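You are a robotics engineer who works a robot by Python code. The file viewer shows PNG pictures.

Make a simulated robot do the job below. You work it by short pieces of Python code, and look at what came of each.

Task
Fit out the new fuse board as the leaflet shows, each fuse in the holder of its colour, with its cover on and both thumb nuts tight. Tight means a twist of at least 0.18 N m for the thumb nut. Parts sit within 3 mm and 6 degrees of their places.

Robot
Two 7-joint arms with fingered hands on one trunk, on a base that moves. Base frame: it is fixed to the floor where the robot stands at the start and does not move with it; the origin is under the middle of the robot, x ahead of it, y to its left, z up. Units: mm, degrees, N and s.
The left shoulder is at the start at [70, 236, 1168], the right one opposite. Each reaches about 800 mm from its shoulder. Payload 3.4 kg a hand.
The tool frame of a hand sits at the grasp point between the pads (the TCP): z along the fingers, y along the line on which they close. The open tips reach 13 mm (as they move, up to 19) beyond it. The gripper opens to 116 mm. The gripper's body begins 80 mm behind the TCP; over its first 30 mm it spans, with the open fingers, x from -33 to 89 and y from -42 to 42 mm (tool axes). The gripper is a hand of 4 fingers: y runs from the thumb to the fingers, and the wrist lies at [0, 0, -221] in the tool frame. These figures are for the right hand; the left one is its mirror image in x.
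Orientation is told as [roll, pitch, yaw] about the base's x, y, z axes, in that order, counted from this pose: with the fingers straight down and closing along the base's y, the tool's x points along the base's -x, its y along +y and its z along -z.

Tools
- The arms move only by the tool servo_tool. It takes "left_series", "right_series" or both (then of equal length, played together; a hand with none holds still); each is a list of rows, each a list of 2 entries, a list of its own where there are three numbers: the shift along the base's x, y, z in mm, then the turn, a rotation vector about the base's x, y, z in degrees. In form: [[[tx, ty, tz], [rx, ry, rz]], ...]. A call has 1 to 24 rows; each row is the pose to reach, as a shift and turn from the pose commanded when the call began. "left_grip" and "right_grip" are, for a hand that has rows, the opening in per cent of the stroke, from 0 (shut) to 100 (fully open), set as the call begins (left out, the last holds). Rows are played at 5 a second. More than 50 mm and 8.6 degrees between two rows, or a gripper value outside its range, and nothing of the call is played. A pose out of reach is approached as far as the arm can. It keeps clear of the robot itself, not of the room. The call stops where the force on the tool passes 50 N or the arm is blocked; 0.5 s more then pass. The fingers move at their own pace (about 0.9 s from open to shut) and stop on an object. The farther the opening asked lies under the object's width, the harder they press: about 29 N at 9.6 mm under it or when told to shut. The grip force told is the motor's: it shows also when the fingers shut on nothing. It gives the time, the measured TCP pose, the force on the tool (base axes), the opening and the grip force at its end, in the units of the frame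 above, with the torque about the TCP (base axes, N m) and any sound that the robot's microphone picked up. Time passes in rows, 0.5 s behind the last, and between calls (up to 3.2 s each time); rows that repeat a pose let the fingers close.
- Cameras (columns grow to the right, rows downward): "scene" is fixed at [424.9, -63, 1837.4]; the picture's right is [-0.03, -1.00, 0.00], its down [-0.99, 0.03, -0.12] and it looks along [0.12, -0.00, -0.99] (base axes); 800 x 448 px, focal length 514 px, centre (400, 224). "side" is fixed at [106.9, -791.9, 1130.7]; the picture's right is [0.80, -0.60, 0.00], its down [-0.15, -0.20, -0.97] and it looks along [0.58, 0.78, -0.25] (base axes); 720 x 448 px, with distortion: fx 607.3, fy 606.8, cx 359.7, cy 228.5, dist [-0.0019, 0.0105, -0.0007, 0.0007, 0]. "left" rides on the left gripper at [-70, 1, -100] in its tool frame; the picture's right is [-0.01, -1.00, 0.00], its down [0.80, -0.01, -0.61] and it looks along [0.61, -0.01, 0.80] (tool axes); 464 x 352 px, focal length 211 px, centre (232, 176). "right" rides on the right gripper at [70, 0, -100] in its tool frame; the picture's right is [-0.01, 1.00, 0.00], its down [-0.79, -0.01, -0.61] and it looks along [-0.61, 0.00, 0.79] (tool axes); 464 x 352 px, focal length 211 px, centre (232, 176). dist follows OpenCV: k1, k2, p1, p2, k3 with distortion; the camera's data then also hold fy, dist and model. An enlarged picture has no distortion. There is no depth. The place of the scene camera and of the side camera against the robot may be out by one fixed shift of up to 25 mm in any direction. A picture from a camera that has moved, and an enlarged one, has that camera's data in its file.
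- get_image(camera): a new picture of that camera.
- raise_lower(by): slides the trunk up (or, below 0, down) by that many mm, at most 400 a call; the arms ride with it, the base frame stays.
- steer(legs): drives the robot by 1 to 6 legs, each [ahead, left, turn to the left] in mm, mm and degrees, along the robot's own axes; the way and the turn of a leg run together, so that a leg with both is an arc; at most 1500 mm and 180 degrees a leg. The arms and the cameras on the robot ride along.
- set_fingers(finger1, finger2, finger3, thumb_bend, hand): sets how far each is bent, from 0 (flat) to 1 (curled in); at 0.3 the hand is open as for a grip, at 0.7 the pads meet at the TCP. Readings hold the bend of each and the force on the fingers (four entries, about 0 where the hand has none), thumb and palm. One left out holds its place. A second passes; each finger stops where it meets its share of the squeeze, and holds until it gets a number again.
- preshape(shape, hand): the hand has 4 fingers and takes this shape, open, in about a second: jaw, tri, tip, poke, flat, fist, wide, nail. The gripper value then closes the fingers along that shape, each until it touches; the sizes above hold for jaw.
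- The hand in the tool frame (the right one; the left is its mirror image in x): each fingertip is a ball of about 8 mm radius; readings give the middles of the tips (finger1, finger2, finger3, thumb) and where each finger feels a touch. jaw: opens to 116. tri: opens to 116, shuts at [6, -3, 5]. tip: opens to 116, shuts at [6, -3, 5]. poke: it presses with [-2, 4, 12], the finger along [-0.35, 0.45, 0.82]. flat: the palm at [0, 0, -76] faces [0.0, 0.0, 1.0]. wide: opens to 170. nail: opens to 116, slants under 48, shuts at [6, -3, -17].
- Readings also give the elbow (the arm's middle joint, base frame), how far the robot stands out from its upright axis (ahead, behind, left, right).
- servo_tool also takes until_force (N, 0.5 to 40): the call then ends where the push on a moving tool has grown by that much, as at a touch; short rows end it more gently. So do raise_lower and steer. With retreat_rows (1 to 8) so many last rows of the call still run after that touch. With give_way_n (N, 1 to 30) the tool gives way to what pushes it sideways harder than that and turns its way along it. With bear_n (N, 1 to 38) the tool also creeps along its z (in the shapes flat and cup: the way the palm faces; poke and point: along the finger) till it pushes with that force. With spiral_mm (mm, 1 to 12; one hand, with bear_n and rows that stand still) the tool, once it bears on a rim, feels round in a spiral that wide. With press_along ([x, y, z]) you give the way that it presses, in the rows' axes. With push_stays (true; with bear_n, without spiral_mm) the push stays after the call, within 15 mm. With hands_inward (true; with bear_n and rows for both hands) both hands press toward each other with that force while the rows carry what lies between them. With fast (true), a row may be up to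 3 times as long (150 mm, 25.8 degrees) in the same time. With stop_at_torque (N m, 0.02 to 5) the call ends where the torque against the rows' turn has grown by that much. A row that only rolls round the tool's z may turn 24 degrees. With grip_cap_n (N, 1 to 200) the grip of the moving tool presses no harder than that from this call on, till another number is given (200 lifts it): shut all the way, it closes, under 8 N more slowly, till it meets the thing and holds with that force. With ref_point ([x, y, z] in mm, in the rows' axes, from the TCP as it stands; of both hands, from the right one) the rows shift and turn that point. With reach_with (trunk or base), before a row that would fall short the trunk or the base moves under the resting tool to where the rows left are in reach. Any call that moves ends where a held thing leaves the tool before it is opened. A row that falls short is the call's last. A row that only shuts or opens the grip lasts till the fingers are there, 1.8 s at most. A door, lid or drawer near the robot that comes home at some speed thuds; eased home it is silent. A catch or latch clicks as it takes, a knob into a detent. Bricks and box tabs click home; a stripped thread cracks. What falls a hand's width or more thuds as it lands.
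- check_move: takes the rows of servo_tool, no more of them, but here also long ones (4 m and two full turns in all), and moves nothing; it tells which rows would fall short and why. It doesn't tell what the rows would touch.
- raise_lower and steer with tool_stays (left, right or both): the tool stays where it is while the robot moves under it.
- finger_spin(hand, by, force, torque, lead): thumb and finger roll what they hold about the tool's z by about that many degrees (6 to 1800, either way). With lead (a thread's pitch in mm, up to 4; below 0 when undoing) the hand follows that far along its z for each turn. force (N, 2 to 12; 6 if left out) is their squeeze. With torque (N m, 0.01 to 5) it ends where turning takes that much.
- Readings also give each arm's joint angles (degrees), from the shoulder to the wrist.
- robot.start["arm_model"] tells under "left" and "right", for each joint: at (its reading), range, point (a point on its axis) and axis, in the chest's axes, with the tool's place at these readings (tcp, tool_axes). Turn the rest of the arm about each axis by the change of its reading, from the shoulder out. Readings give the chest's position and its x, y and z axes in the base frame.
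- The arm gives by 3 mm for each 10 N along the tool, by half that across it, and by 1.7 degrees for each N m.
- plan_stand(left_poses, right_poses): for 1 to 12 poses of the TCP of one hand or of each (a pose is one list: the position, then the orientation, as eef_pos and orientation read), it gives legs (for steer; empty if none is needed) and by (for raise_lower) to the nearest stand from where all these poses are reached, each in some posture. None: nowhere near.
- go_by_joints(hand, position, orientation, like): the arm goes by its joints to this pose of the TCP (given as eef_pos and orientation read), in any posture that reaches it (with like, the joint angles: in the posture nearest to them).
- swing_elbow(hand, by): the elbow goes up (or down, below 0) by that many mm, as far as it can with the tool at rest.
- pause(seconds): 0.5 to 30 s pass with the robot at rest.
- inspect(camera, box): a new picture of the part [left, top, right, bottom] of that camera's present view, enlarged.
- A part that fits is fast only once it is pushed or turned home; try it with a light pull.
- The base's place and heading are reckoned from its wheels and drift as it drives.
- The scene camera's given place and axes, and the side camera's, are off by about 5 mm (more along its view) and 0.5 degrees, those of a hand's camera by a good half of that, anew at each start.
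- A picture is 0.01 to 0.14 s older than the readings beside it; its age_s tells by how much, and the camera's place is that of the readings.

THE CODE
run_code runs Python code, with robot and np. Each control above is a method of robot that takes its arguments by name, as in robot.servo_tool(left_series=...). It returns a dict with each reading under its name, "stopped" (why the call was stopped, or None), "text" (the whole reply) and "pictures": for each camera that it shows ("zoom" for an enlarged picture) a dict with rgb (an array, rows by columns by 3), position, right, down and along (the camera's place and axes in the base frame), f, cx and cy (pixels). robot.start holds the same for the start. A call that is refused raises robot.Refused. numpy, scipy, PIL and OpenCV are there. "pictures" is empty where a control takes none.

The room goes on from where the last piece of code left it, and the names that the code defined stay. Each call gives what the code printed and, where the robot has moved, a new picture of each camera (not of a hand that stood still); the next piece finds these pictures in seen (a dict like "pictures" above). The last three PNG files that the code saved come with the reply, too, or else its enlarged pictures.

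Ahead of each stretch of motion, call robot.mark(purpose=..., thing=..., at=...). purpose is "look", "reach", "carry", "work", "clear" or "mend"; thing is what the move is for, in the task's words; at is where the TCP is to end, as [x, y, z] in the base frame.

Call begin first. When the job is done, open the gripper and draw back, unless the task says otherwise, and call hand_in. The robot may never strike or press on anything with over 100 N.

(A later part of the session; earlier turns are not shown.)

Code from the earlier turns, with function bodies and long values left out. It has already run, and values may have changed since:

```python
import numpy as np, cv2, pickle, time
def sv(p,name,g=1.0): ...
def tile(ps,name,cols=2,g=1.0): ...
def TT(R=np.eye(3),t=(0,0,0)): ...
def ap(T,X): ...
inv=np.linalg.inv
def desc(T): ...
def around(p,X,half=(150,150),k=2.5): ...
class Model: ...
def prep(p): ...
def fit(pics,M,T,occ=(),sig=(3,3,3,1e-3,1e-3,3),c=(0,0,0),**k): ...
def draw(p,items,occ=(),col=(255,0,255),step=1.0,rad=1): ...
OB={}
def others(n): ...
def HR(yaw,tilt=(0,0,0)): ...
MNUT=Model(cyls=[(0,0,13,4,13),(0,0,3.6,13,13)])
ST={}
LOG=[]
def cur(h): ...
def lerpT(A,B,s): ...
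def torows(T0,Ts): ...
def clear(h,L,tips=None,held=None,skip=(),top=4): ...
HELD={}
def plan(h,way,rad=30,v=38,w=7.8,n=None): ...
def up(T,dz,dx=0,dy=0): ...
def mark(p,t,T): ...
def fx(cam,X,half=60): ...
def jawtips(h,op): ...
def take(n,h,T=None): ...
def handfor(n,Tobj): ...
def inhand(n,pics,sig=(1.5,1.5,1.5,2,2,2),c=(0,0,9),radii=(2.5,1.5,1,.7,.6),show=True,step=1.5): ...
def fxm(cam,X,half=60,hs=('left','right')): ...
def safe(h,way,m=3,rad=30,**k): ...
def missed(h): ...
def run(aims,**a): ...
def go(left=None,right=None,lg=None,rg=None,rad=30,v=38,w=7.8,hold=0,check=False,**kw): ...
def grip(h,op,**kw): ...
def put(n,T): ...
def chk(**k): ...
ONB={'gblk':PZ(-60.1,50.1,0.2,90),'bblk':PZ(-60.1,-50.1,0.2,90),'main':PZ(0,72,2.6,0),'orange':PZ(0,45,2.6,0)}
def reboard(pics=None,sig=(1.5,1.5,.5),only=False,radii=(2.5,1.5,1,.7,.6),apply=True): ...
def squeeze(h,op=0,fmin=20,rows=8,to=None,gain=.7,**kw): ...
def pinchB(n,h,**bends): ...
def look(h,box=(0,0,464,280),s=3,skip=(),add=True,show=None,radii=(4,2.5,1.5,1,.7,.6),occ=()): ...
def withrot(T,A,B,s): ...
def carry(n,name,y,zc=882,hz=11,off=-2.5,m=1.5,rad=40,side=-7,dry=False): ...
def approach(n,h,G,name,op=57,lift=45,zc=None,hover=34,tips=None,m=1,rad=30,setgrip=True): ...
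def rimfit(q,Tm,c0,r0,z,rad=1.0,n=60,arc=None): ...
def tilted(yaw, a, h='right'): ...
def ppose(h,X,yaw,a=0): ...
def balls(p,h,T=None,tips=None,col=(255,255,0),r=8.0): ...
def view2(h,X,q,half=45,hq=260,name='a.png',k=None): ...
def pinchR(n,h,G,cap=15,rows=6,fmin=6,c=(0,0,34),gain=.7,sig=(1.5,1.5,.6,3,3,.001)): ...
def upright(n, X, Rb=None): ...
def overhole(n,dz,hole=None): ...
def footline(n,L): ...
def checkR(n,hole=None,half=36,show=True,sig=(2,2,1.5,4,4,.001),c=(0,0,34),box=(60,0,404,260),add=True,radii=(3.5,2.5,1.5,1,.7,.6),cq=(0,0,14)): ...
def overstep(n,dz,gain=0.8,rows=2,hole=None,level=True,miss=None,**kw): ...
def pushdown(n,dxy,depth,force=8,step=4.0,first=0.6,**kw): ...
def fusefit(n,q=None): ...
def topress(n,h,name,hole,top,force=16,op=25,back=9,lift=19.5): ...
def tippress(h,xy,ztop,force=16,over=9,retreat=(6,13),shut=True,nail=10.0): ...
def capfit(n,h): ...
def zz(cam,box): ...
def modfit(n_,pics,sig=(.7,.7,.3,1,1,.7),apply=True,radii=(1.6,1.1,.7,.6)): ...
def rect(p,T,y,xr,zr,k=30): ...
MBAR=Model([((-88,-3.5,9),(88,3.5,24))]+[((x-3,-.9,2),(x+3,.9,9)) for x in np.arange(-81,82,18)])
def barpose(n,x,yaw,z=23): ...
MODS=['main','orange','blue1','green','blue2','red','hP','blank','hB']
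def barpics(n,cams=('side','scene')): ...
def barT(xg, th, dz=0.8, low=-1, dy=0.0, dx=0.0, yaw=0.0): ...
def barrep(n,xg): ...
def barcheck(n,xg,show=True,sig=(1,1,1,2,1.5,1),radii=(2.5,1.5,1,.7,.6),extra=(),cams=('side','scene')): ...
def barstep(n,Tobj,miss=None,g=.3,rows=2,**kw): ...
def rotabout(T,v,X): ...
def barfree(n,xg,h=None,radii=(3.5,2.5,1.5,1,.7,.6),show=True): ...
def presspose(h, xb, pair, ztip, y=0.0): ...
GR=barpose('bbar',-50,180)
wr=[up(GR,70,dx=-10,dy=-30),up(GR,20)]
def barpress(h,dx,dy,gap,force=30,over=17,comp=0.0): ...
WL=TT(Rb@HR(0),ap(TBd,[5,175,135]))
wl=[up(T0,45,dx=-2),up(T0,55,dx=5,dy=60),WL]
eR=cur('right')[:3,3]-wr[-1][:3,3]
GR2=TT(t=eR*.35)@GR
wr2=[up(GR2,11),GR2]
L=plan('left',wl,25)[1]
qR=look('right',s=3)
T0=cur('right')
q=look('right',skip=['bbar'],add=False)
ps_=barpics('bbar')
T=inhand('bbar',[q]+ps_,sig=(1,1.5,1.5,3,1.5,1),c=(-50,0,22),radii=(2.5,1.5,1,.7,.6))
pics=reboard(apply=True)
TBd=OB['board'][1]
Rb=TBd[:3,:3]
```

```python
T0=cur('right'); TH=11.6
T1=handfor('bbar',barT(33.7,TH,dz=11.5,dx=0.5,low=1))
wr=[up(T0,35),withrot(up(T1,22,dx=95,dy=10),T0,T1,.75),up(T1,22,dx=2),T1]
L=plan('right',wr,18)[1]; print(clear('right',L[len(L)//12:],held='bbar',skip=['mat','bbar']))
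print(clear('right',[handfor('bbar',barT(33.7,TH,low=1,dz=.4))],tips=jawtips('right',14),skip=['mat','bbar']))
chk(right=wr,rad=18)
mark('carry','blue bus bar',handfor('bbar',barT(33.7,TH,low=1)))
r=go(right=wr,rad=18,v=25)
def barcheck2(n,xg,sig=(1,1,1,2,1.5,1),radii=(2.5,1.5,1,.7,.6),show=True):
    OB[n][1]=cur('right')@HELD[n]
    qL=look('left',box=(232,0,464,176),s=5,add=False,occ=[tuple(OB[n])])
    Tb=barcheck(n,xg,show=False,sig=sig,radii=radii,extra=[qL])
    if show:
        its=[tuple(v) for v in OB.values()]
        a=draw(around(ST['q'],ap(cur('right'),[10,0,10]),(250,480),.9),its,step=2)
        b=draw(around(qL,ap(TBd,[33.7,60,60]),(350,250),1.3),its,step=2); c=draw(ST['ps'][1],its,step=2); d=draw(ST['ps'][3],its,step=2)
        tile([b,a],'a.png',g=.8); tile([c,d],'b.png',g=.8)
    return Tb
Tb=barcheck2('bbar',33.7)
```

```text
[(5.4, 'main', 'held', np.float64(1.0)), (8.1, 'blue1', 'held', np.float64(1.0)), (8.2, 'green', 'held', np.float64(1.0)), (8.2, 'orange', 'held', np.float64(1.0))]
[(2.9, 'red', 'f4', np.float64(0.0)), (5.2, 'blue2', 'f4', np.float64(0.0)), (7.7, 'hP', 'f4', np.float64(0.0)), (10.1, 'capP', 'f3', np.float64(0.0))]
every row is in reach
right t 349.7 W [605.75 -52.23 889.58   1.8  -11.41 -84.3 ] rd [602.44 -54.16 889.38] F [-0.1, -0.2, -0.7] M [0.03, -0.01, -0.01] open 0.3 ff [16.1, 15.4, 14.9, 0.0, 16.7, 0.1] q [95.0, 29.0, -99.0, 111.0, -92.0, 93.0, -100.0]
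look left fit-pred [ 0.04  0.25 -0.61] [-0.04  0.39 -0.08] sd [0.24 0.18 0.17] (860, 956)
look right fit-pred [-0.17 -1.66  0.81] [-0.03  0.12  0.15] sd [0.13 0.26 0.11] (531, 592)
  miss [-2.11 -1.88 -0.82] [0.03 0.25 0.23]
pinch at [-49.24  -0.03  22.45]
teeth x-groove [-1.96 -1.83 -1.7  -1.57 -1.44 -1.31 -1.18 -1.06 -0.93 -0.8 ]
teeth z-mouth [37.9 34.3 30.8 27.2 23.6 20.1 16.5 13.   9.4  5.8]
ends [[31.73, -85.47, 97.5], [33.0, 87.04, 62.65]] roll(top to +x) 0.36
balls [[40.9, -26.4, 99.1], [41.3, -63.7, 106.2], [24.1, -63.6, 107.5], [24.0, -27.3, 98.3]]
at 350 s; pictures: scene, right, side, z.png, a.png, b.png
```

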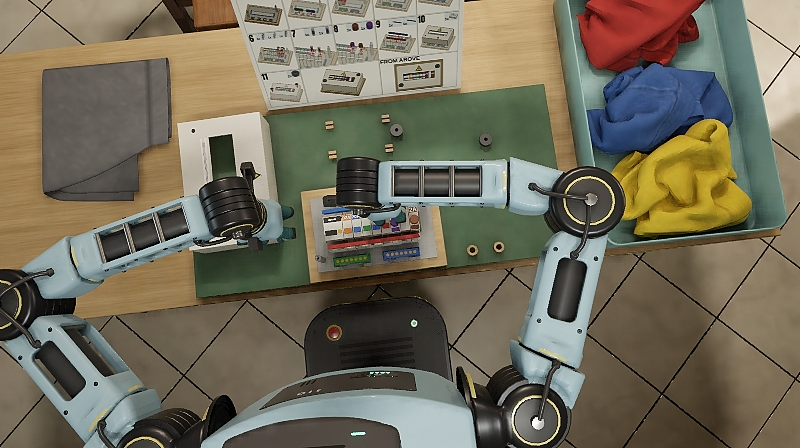

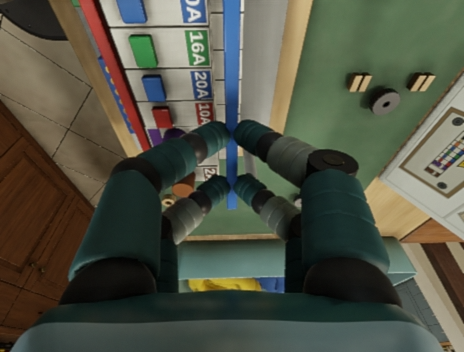

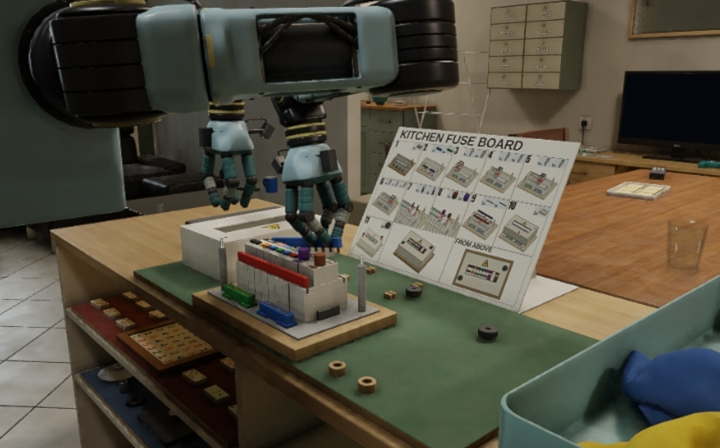

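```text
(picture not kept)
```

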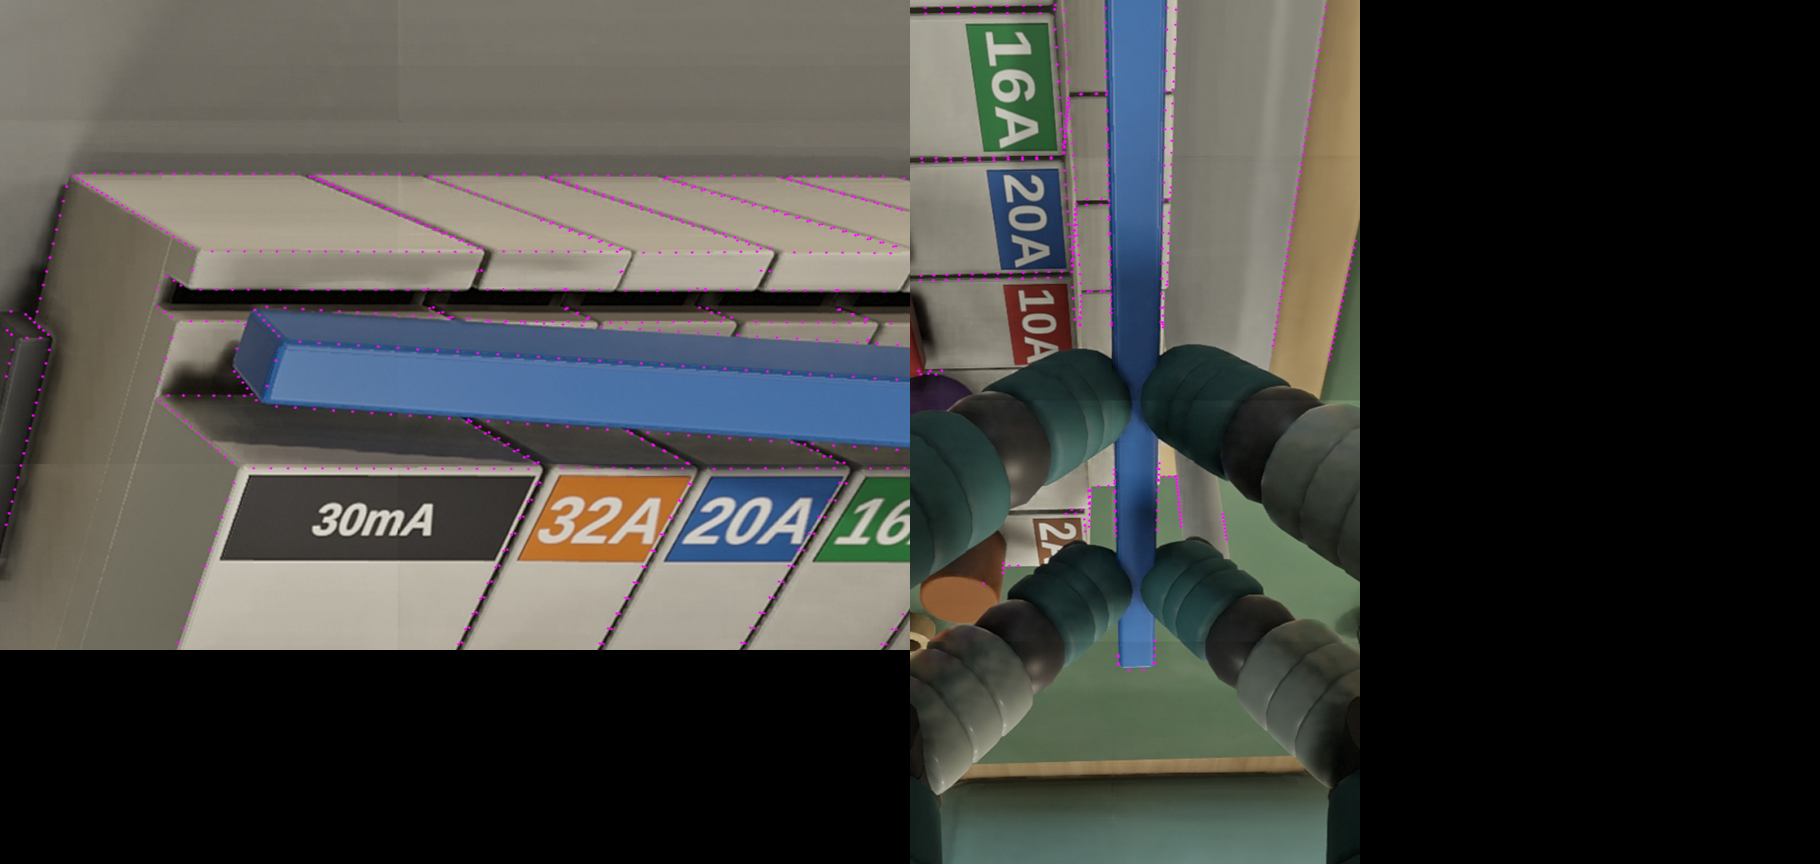

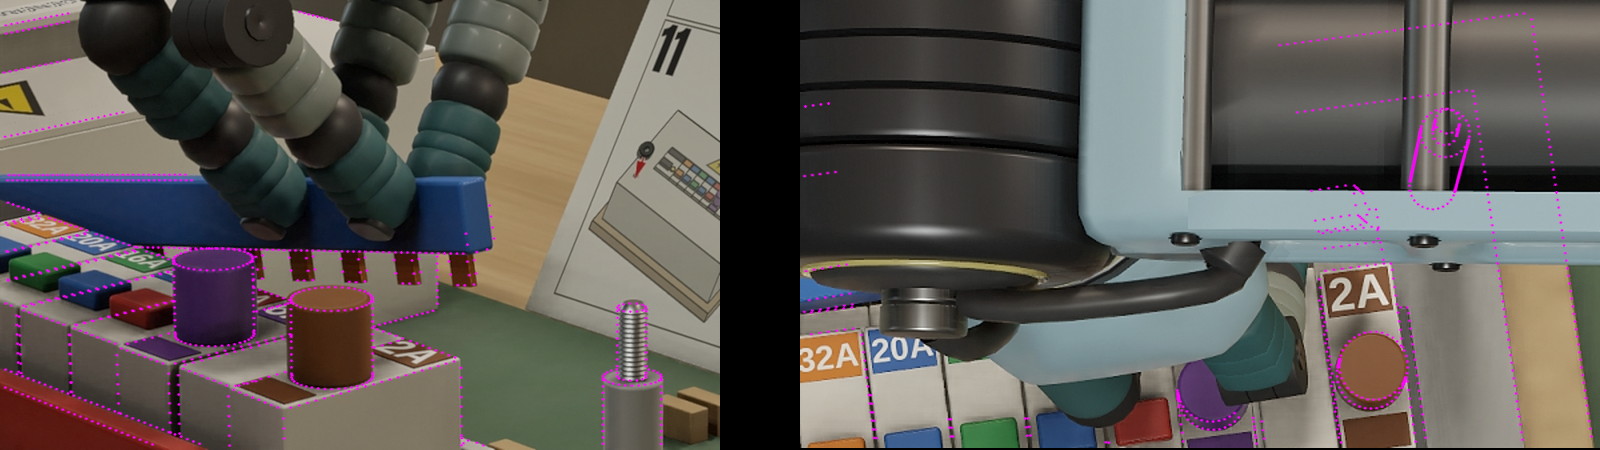

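```python
def barcheck2(n,xg,sig=(1,1,1,2,1.5,1),radii=(2.5,1.5,1,.7,.6),show=True):
    OB[n][1]=cur('right')@HELD[n]
    qL=look('left',box=(232,0,464,176),s=5,add=False,occ=[tuple(OB[n])])
    Tb=barcheck(n,xg,show=False,sig=sig,radii=radii,extra=[qL],cams=('side',))
    if show:
        its=[tuple(v) for v in OB.values()]
        a=draw(around(ST['q'],ap(cur('right'),[10,0,10]),(250,480),.9),its,step=2)
        b=draw(around(qL,ap(TBd,[33.7,60,60]),(350,250),1.3),its,step=2)
        tile([b,a],'a.png',g=.8)
    return Tb
miss=cur('right')[:3,3]-ST['aim'][:3,3]
r=barstep('bbar',barT(33.65,TH,dz=7.0,low=1),miss*[1,1,0.5],g=.25)
Tb=barcheck2('bbar',33.7,sig=(.6,.6,.6,1,.7,.5),radii=(1.5,1,.7,.6))
```

```text
right t 350.4 W [604.51 -53.34 884.77   1.83 -11.53 -83.6 ] rd [604.05 -51.86 885.18] F [1.0, -0.6, -0.6] M [-0.02, 0.0, 0.01] open 0.3 ff [16.2, 16.3, 15.6, 0.0, 16.6, 0.1] q [95.0, 29.0, -99.0, 111.0, -93.0, 93.0, -100.0]
look left fit-pred [ 0.07  0.26 -0.62] [-0.04  0.39 -0.08] sd [0.24 0.18 0.17] (876, 961)
look right fit-pred [-0.37  0.13 -0.16] [-0.01  0.19 -0.03] sd [0.15 0.28 0.11] (485, 548)
  miss [ 0.48 -0.44  1.1 ] [ 0.12 -0.04 -0.07]
pinch at [-49.7   -0.07  22.47]
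teeth x-groove [-0.2  -0.18 -0.15 -0.13 -0.11 -0.08 -0.06 -0.04 -0.02  0.01]
teeth z-mouth [35.  31.4 27.8 24.1 20.5 16.8 13.2  9.6  5.9  2.3]
ends [[33.47, -84.85, 94.66], [33.69, 87.51, 59.06]] roll(top to +x) -0.18
balls [[42.3, -26.1, 96.3], [42.9, -63.4, 103.4], [25.6, -63.5, 104.6], [25.3, -27.2, 95.4]]
at 350 s; pictures: scene, right, side, z.png, a.png
```

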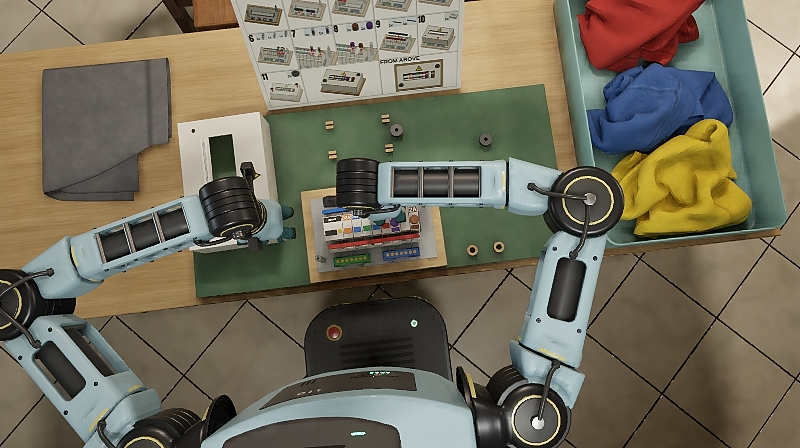

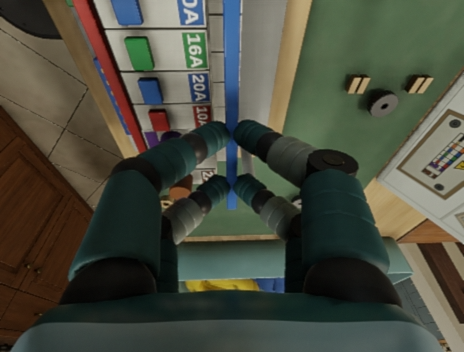

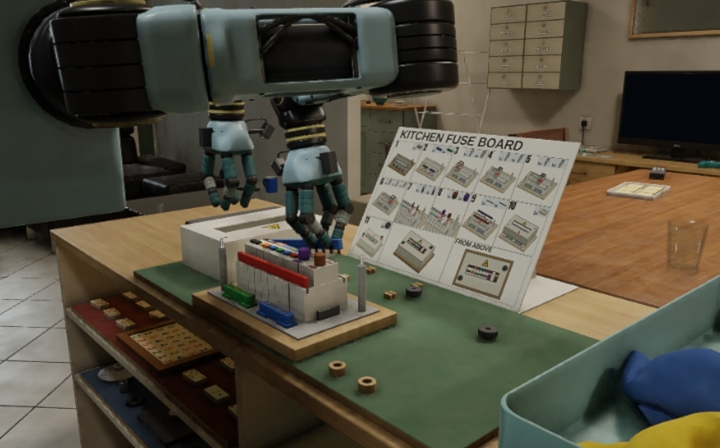

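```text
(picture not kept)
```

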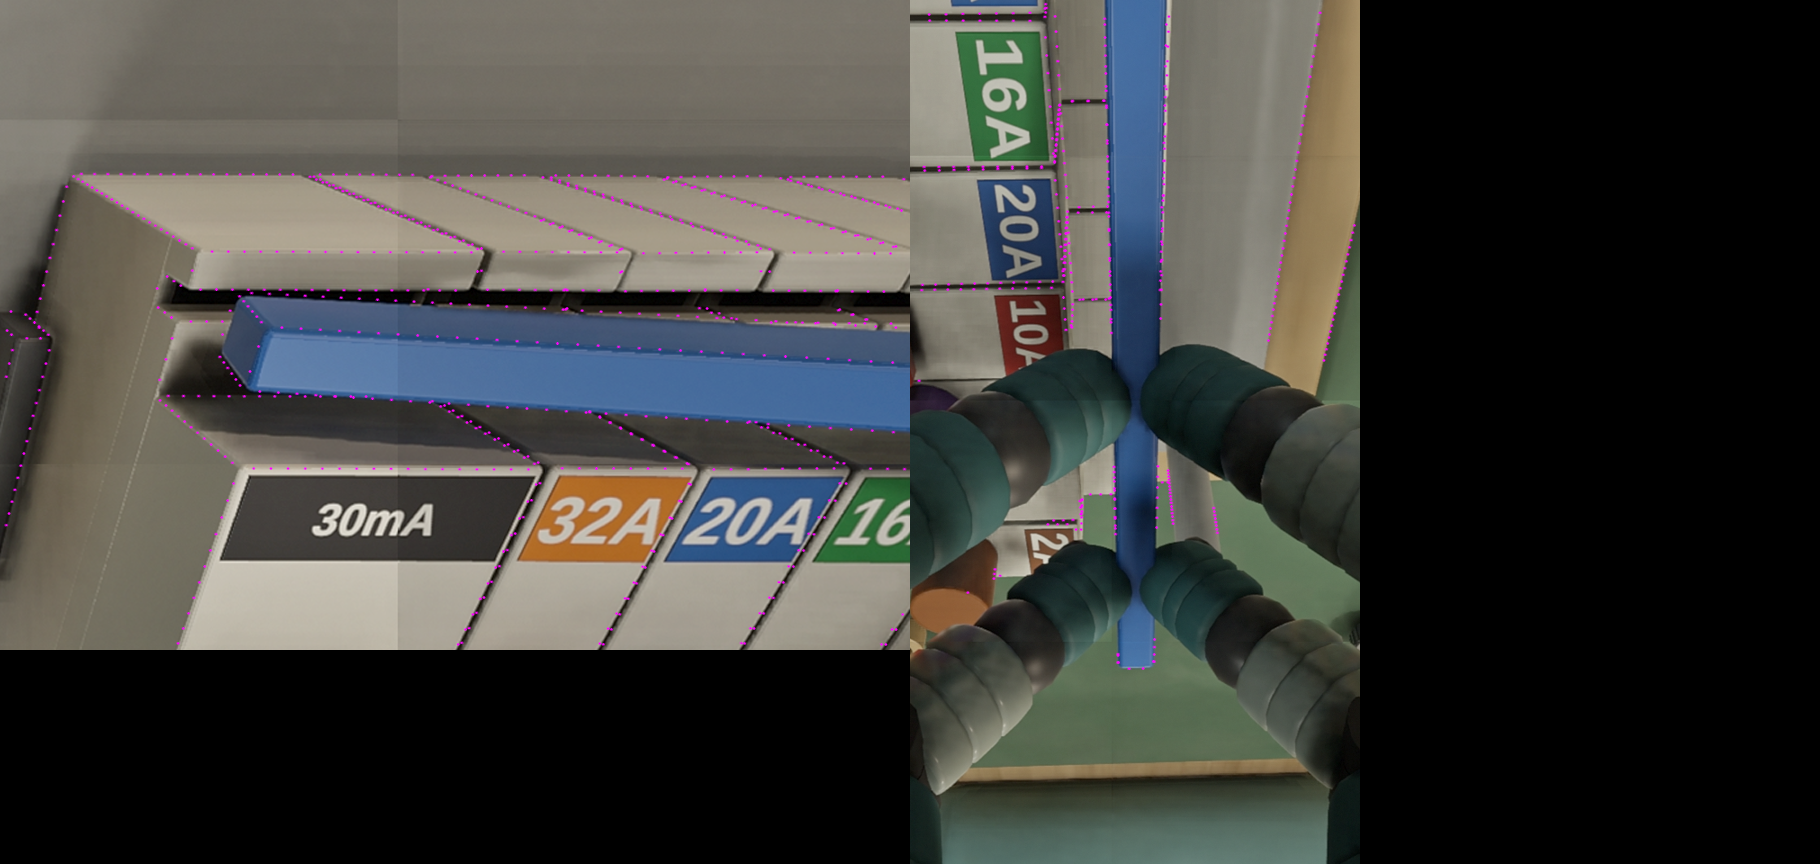

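```python
T0=cur('right'); Tz=TT(t=Rb@[0.15,0.3,-6.6])@T0
Ts=[lerpT(T0,Tz,s) for s in(.33,.66,1)]; ST['aim']=Tz
mark('work','blue bus bar',Tz)
r=run({'right':Tz},right_series=torows(T0,Ts),until_force=3)
Tb=barcheck2('bbar',33.7,sig=(.6,.6,.6,1,1.2,.5),radii=(2,1.5,1,.7,.6))
```

```text
right t 351.4 W [605.12 -53.46 879.27   1.88 -11.42 -83.68] rd [604.45 -53.27 879.98] F [-0.1, -0.5, -1.1] M [0.0, -0.01, -0.04] open 0.3 ff [16.1, 16.1, 15.7, 0.1, 16.6, 0.0] q [94.0, 29.0, -100.0, 111.0, -94.0, 92.0, -100.0]
look left fit-pred [-0.23 -0.1  -0.94] [-0.06  0.27 -0.05] sd [0.24 0.18 0.17] (868, 963)
look right fit-pred [-1.07 -0.37 -0.17] [0.01 0.19 0.01] sd [0.14 0.26 0.1 ] (490, 543)
  miss [-0.08  0.34  0.35] [-0.01 -0.09  0.05]
pinch at [-49.37  -0.07  22.44]
teeth x-groove [-0.08 -0.05 -0.03 -0.01  0.01  0.03  0.05  0.07  0.09  0.12]
teeth z-mouth [28.9 25.3 21.6 18.  14.3 10.7  7.   3.4 -0.3 -3.9]
ends [[33.59, -84.52, 88.54], [33.8, 87.82, 52.85]] roll(top to +x) -0.19
balls [[42.4, -25.5, 90.0], [43.0, -62.8, 97.2], [25.8, -62.9, 98.3], [25.4, -26.6, 89.1]]
at 351 s; pictures: scene, right, side, z.png, a.png
```

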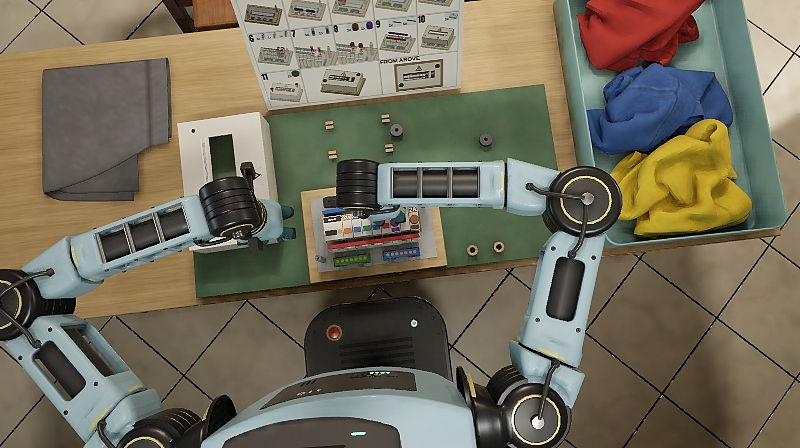

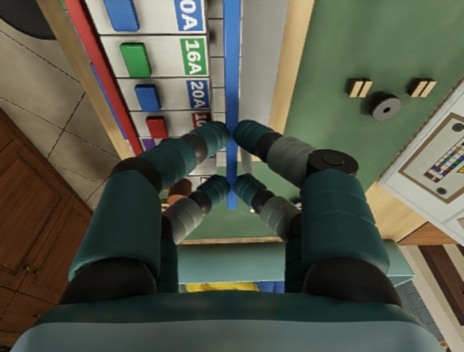

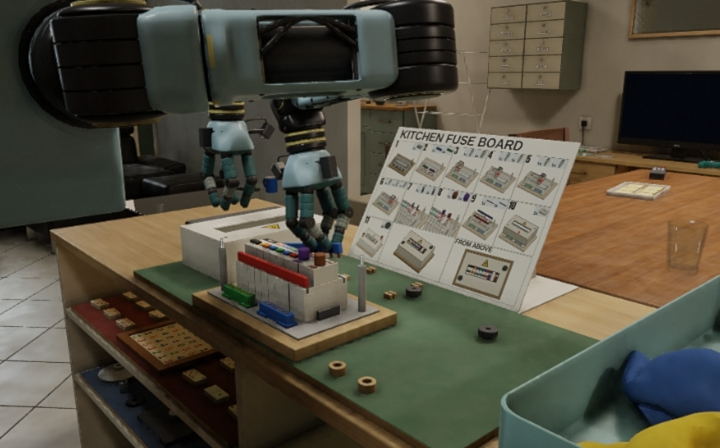

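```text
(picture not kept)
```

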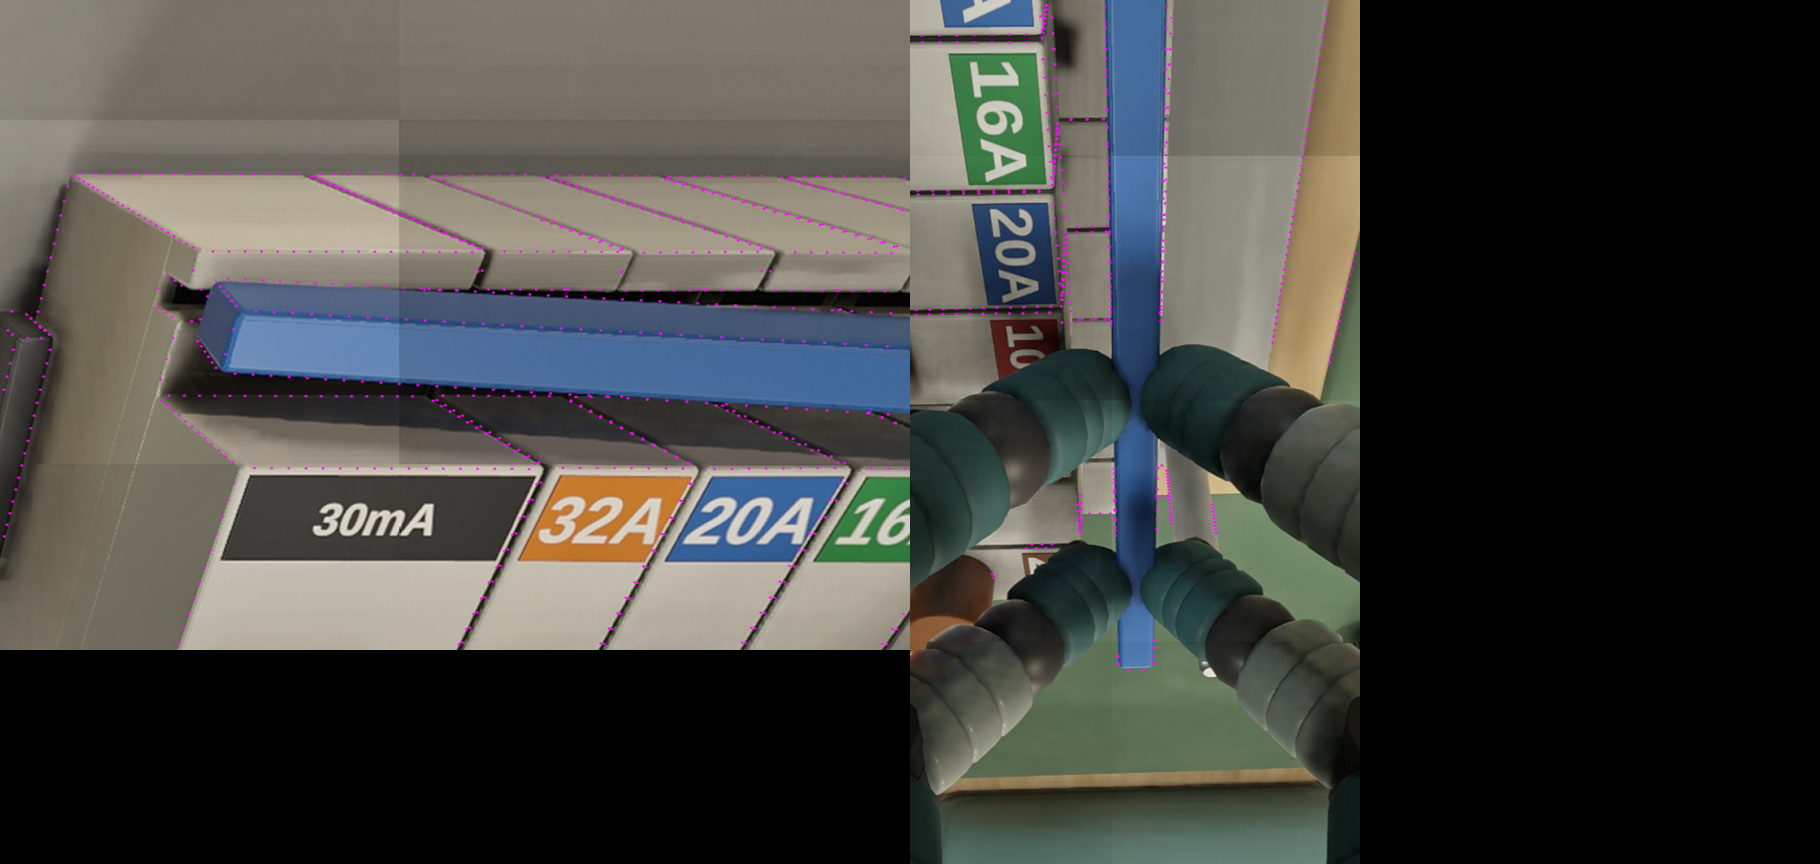

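```python
r=grip('right',9.0)
put('bbar',OB['bbar'][1])
def barfree2(n,xg,radii=(3.5,2.5,1.5,1,.7,.6),sig=(1,1.5,1.5,3,1.5,.7)):
    qL=look('left',box=(232,0,464,176),s=5,add=False,skip=[n]); qR=look('right',box=(20,0,444,290),s=4,add=False,skip=[n]); ps_=barpics(n,('side',))
    T,sd,info=fit([qL,qR,ps_[1]],MBAR,OB[n][1],others(n),sig=sig,c=(0,0,9),radii=radii,step=1.5); OB[n][1]=T; print(info); barrep(n,xg)
    its=[tuple(v) for v in OB.values()]
    tile([draw(around(qL,ap(TBd,[33.7,60,60]),(350,250),1.3),its,step=2),draw(around(qR,ap(cur('right'),[10,0,10]),(250,480),.9),its,step=2)],'a.png',g=.8)
    sv(draw(ps_[1],its,step=2),'b.png',.7)
barfree2('bbar',33.7)
```

```text
right t 352.3 W [605.04 -53.12 879.62   1.96 -11.44 -83.65] rd [604.25 -53.07 880.08] F [0.01, -0.03, -0.03] M [0.01, 0.04, 0.03] open 7.1 ff [0.0, 0.0, 0.1, 0.0, 0.0, 0.0] q [94.0, 29.0, -100.0, 111.0, -94.0, 92.0, -100.0]
look left fit-pred [-0.28 -0.15 -0.9 ] [-0.04  0.25 -0.05] sd [0.24 0.18 0.17] (903, 1051)
look right fit-pred [-1.1  -0.36 -0.36] [ 0.02  0.15 -0.  ] sd [0.12 0.23 0.1 ] (557, 695)
[(73, 168, 0.24), (118, 181, 0.08), (25, 135, 0.28)]
teeth x-groove [-0.07 -0.13 -0.19 -0.25 -0.31 -0.37 -0.43 -0.49 -0.55 -0.61]
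teeth z-mouth [31.9 27.5 23.  18.5 14.   9.6  5.1  0.6 -3.9 -8.3]
ends [[33.63, -85.11, 91.81], [33.04, 85.37, 48.07]] roll(top to +x) -0.23
at 352 s; pictures: scene, right, side, a.png, b.png
```

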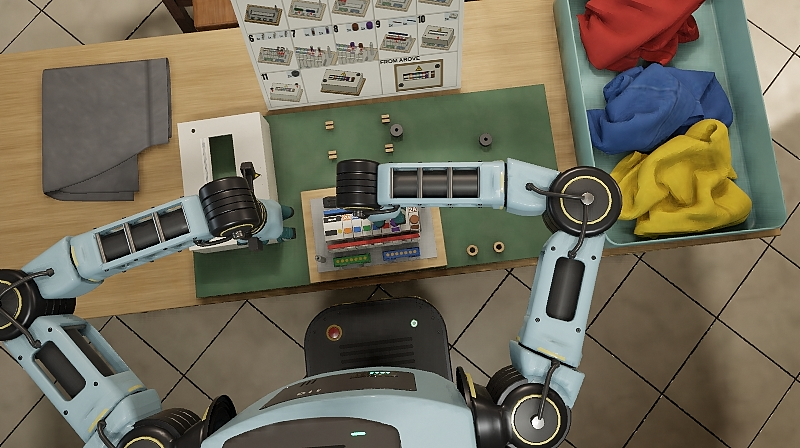

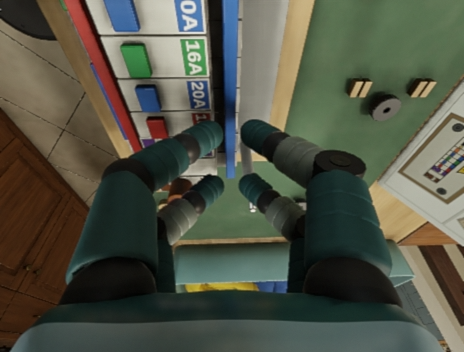

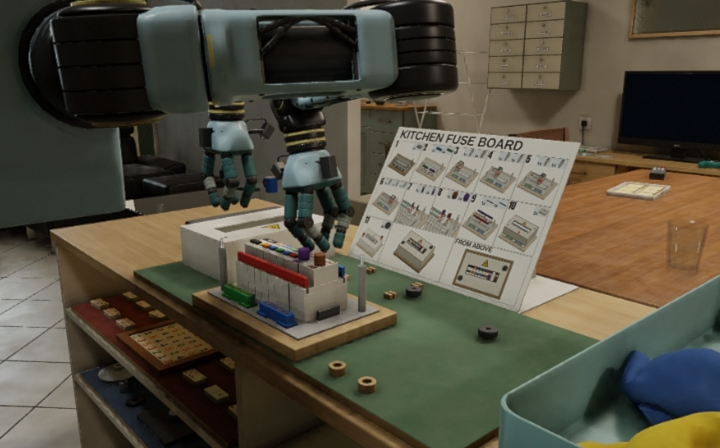

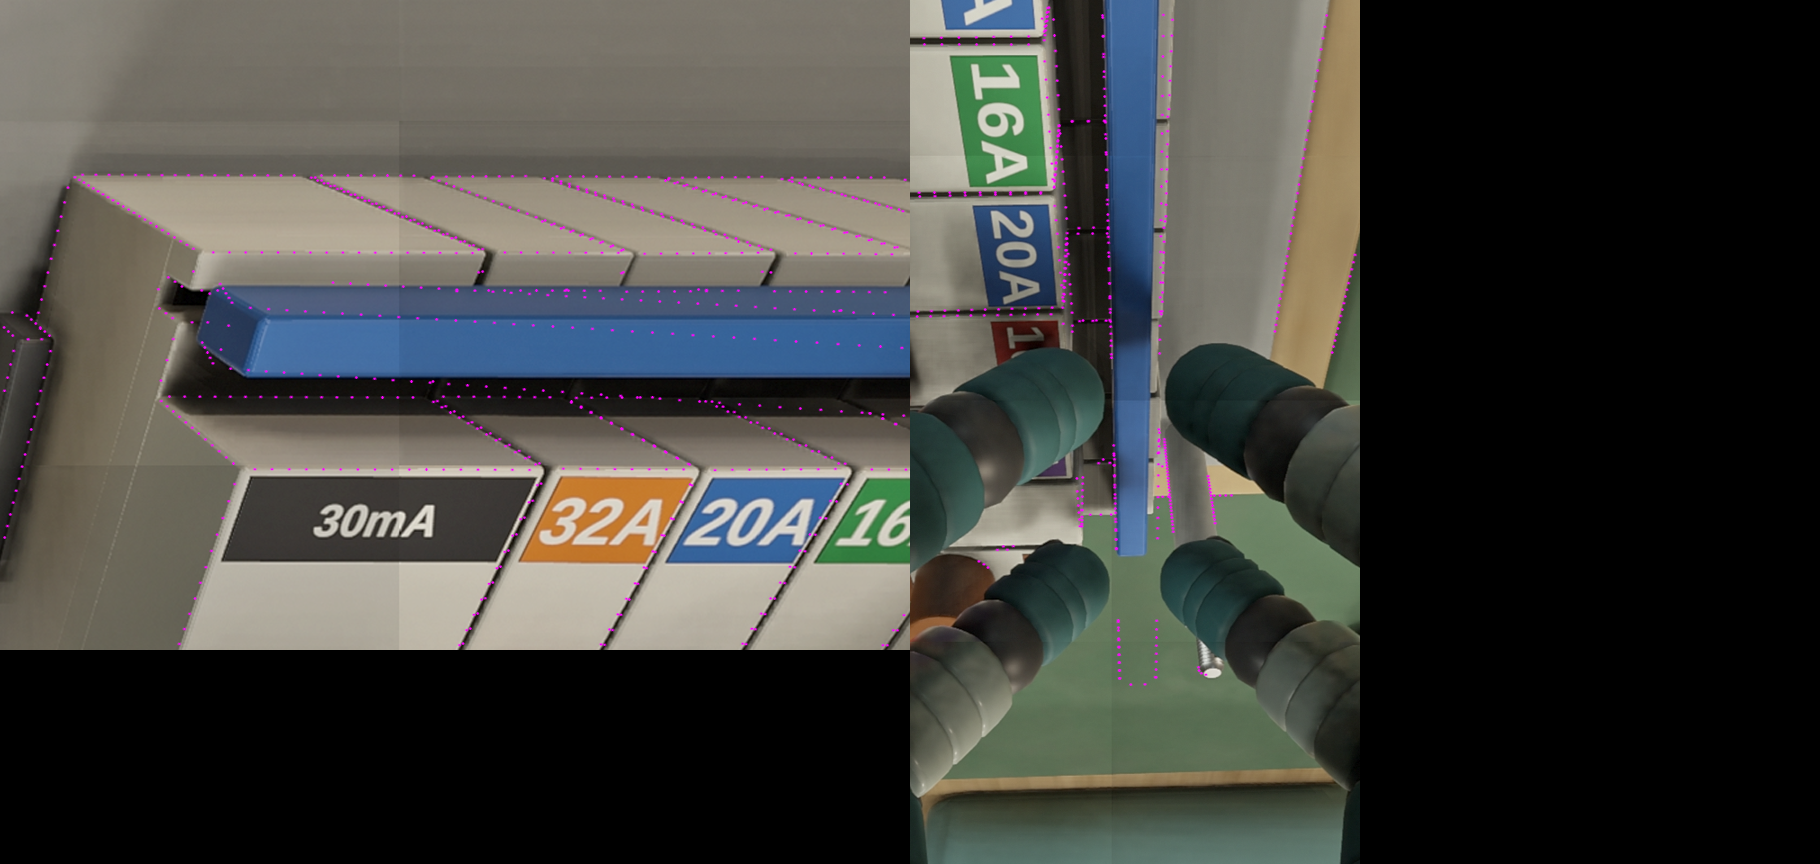

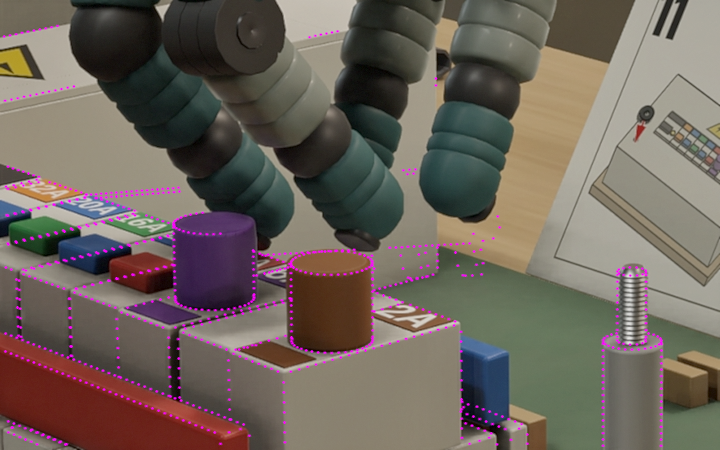

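```python
OB['bbar'][1]=barT(33.7,0,dz=1.3,low=1,dy=-0.3)
barfree2('bbar',33.7,radii=(2,1.5,1,.7,.6),sig=(.7,1,1,2,.7,.4))
print(type(LOG),len(LOG))
seen_=set()
for i,e_ in enumerate(LOG):
    rr_=e_ if isinstance(e_,dict) else (e_[0] if isinstance(e_[0],dict) else e_[-1])
    try:
        for h in('left','right'):
            key=(h,rr_.get(h+'_shape'),tuple(np.round(np.array(rr_[h+'_bend'])*10)))
            if key not in seen_:
                seen_.add(key); print(i,h,rr_.get(h+'_shape'),rr_[h+'_bend'],rr_[h+'_fingertips'])
    except Exception as ex:
        print('x',i,ex); break
print([k for k in ST['r'].keys()])
```

```text
look left fit-pred [-0.27 -0.15 -0.89] [-0.04  0.25 -0.05] sd [0.24 0.18 0.17] (904, 1051)
look right fit-pred [-1.11 -0.36 -0.37] [ 0.02  0.15 -0.  ] sd [0.12 0.23 0.1 ] (559, 694)
[(165, 203, 0.13), (208, 208, 0.06), (41, 47, 0.21)]
teeth x-groove [-0.17 -0.21 -0.25 -0.29 -0.33 -0.38 -0.42 -0.46 -0.5  -0.54]
teeth z-mouth [-5.4 -5.4 -5.3 -5.2 -5.2 -5.1 -5.  -4.9 -4.9 -4.8]
ends [[33.57, -87.89, 52.88], [33.16, 88.11, 53.58]] roll(top to +x) 0.19
<class 'list'> 9
x 0 'numpy.ndarray' object has no attribute 'get'
['stopped', 'text', 'clock', 'left_eef_pos', 'left_orientation', 'left_force', 'left_mean force', 'left_torque', 'left_opening', 'left_gripper_force', 'left_shape', 'left_bend', 'left_finger forces', 'left_fingertips', 'left_joint angles', 'left_elbow', 'right_eef_pos', 'right_orientation', 'right_force', 'right_mean force', 'right_torque', 'right_opening', 'right_gripper_force', 'right_shape', 'right_bend', 'right_finger forces', 'right_fingertips', 'right_joint angles', 'right_elbow', "right joints allow a turn about the tool's z of", 'trunk travel left (down, up)', 'robot x, y, heading', 'stands out', 'chest position', 'chest axes',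 'stops so far', 'pictures']
at 352 s; pictures: a.png, b.png
```

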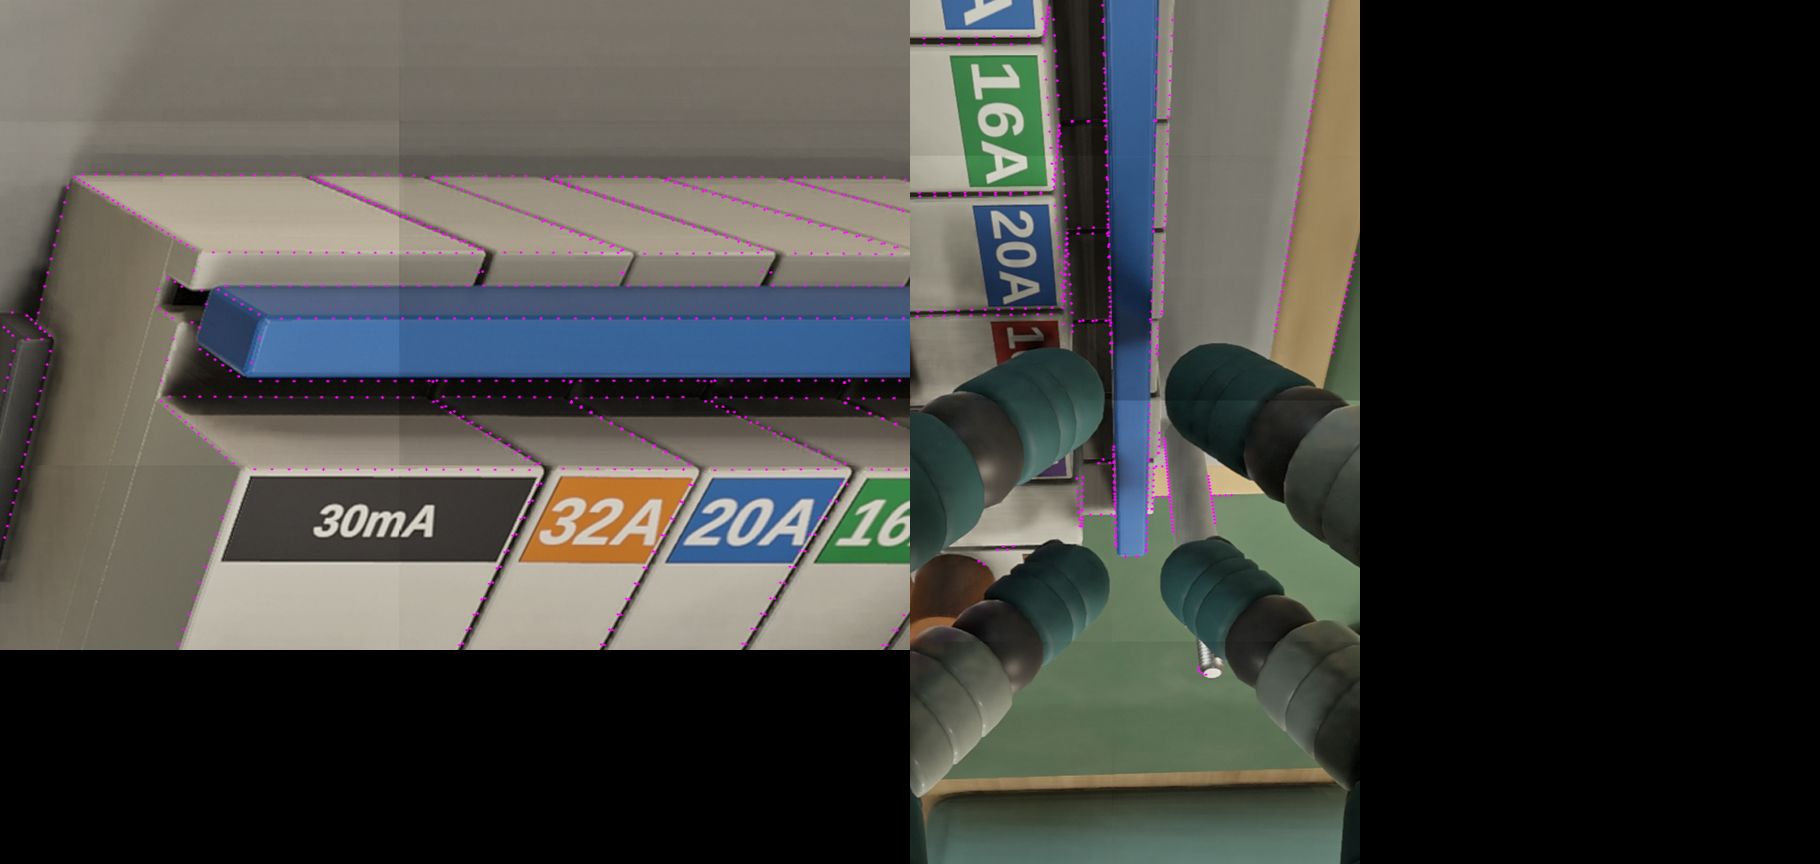

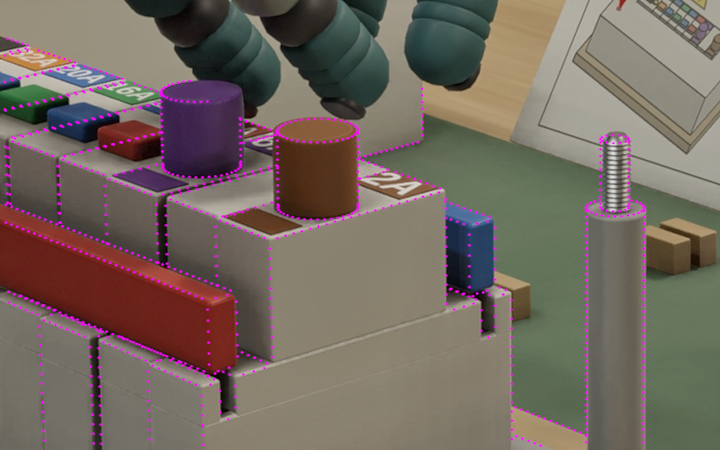

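```python
MNUT2=Model([],[],[(0,0,13.2,4,13),(0,0,3.3,13,13)])
for n_ in('nutR','nutL'):
    X=ap(OB[n_][1],[0,0,8]); pics=[fxm('scene',X,30),fxm('side',X,30)]
    for p in pics: prep(p)
    T,sd,info=fit(pics,MNUT,OB[n_][1],[],sig=(2,2,.1,.001,.001,.001),c=(0,0,8),radii=(2.5,1.5,1,.7,.6),step=1.0); print(n_,desc(T),info); OB[n_][1]=T
sv(fx('side',ap(OB['nutR'][1],[0,0,6]),18),'c.png',.55)
PLb=presspose('left',33.8,-1,67.9)
T0=cur('left'); TR0=cur('right')
GN=ppose('right',ap(OB['nutR'][1],[0,0,11.3]),275,0)
wl=[up(PLb,62,dy=120,dx=-15),up(PLb,50,dy=20),up(PLb,30),up(PLb,7)]
wr=[up(TR0,32,dx=8),withrot(up(TR0,34,dx=60,dy=-90),TR0,GN,.7),up(GN,70),up(GN,40)]
safe('left',wl,m=1.5,skip=['mat'],rad=22); L=plan('right',wr,22)[1]; print(clear('right',L[len(L)//15:],skip=['mat']))
chk(left=wl,right=wr,rad=22)
n_=max(plan('left',wl,22)[3],plan('right',wr,22)[3]); a_=plan('left',wl,22,38,7.8,n_)[2]; b_=plan('right',wr,22,38,7.8,n_)[2]
print([ (int(np.linalg.norm(ap(x,[0,0,-30])-ap(y,[0,0,-30]))),int(np.linalg.norm(ap(x,[0,0,-100])-ap(y,[70,0,-100]))),int(np.linalg.norm(ap(x,[0,0,-221])-ap(y,[0,0,-221])))) for x,y in zip(a_,b_)])
```

```text
nutR [ 750.21 -255.91  758.04    0.     -0.     -0.  ] [(208, 247, 0.11), (177, 247, 0.18)]
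nutL [776.37 -67.76 758.12   0.    -0.    -0.  ] [(218, 246, 0.09), (156, 247, 0.11)]
clear [(5.2, 'blue2', 'f3', 1.0), (5.7, 'red', 'f3', 1.0), (6.0, 'green', 'f2', 1.0), (6.2, 'blue1', 'f2', 1.0)]
[(6.9, 'red', 'f4', np.float64(0.0)), (9.6, 'hP', 'f4', np.float64(0.0)), (9.8, 'blue2', 'f4', np.float64(0.0)), (12.3, 'capP', 'f4', np.float64(0.0))]
every row is in reach
[(209, 131, 171), (210, 131, 177), (225, 148, 201), (238, 164, 222), (248, 176, 238), (257, 187, 249), (267, 200, 261), (278, 213, 275), (294, 231, 293), (302, 239, 302), (302, 240, 302)]
at 352 s; pictures: scene, side, c.png
```

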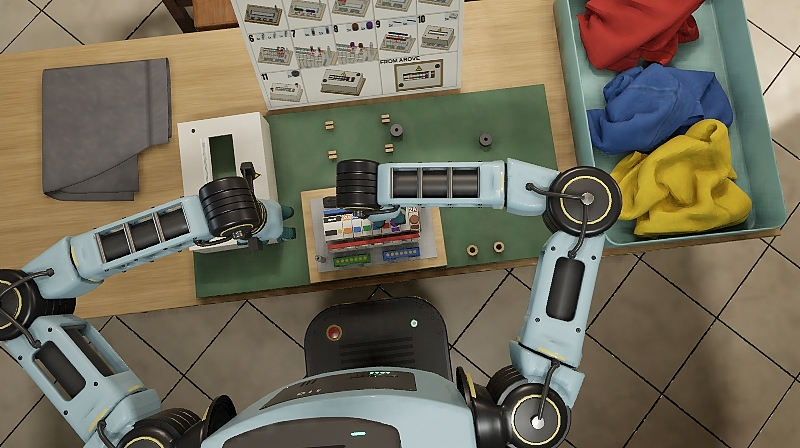

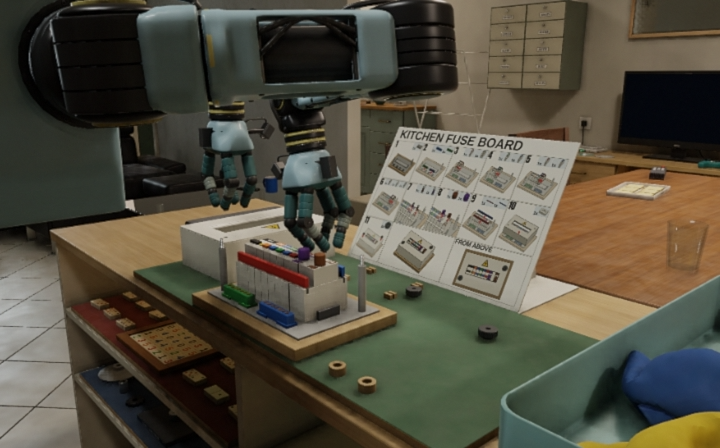

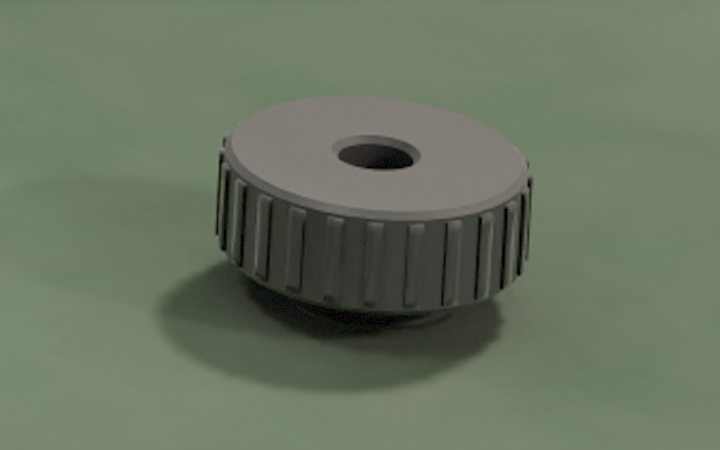

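```python
mark('reach','blue bus bar (left hand, to press it) and thumb nut (right hand)',PLb)
r=go(left=wl,right=wr,rad=22)
ST['aim']=wl[-1]; qL=look('left',s=3); missed('left'); tp=ap(inv(TBd)@cur('left'),ST['left_tips']); print(tp)
view2('left',ap(TBd,[34,-30,72]),qL,half=55,name='a.png')
```

```text
left t 355.7 W [619.97  -8.33 870.74  -0.    -0.     5.69] rd [621.04  -9.66 871.27] F [0.8, 0.3, 0.2] M [0.0, -0.02, 0.02] open 13.3 ff [0.1, 0.0, 0.0, 0.0, 0.0, 0.0] q [85.0, 8.0, -91.0, 88.0, -95.0, 88.0, -9.0]
right t 355.7 W [ 751.87 -274.84  814.04    0.      0.    -85.  ] rd [ 750.88 -274.16  813.64] F [-0.2, 0.3, -0.3] M [0.01, 0.0, 0.01] open 7.2 ff [0.0, 0.0, 0.0, 0.0, 0.0, 0.1] q [86.0, 53.0, -100.0, 80.0, -90.0, 76.0, -153.0]
look left fit-pred [-0.26 -0.01 -0.16] [ 0.05 -0.05  0.06] sd [0.15 0.22 0.1 ] (821, 962)
  miss [ 0.42 -0.32  0.8 ] [ 0.01 -0.24  0.08]
[[ 71.68  14.66  85.37]
 [ 34.38  15.01  86.12]
 [ 34.22 -15.39  85.22]
 [ 71.82 -15.14  85.18]]
at 356 s; pictures: scene, right, left, side, a.png
```

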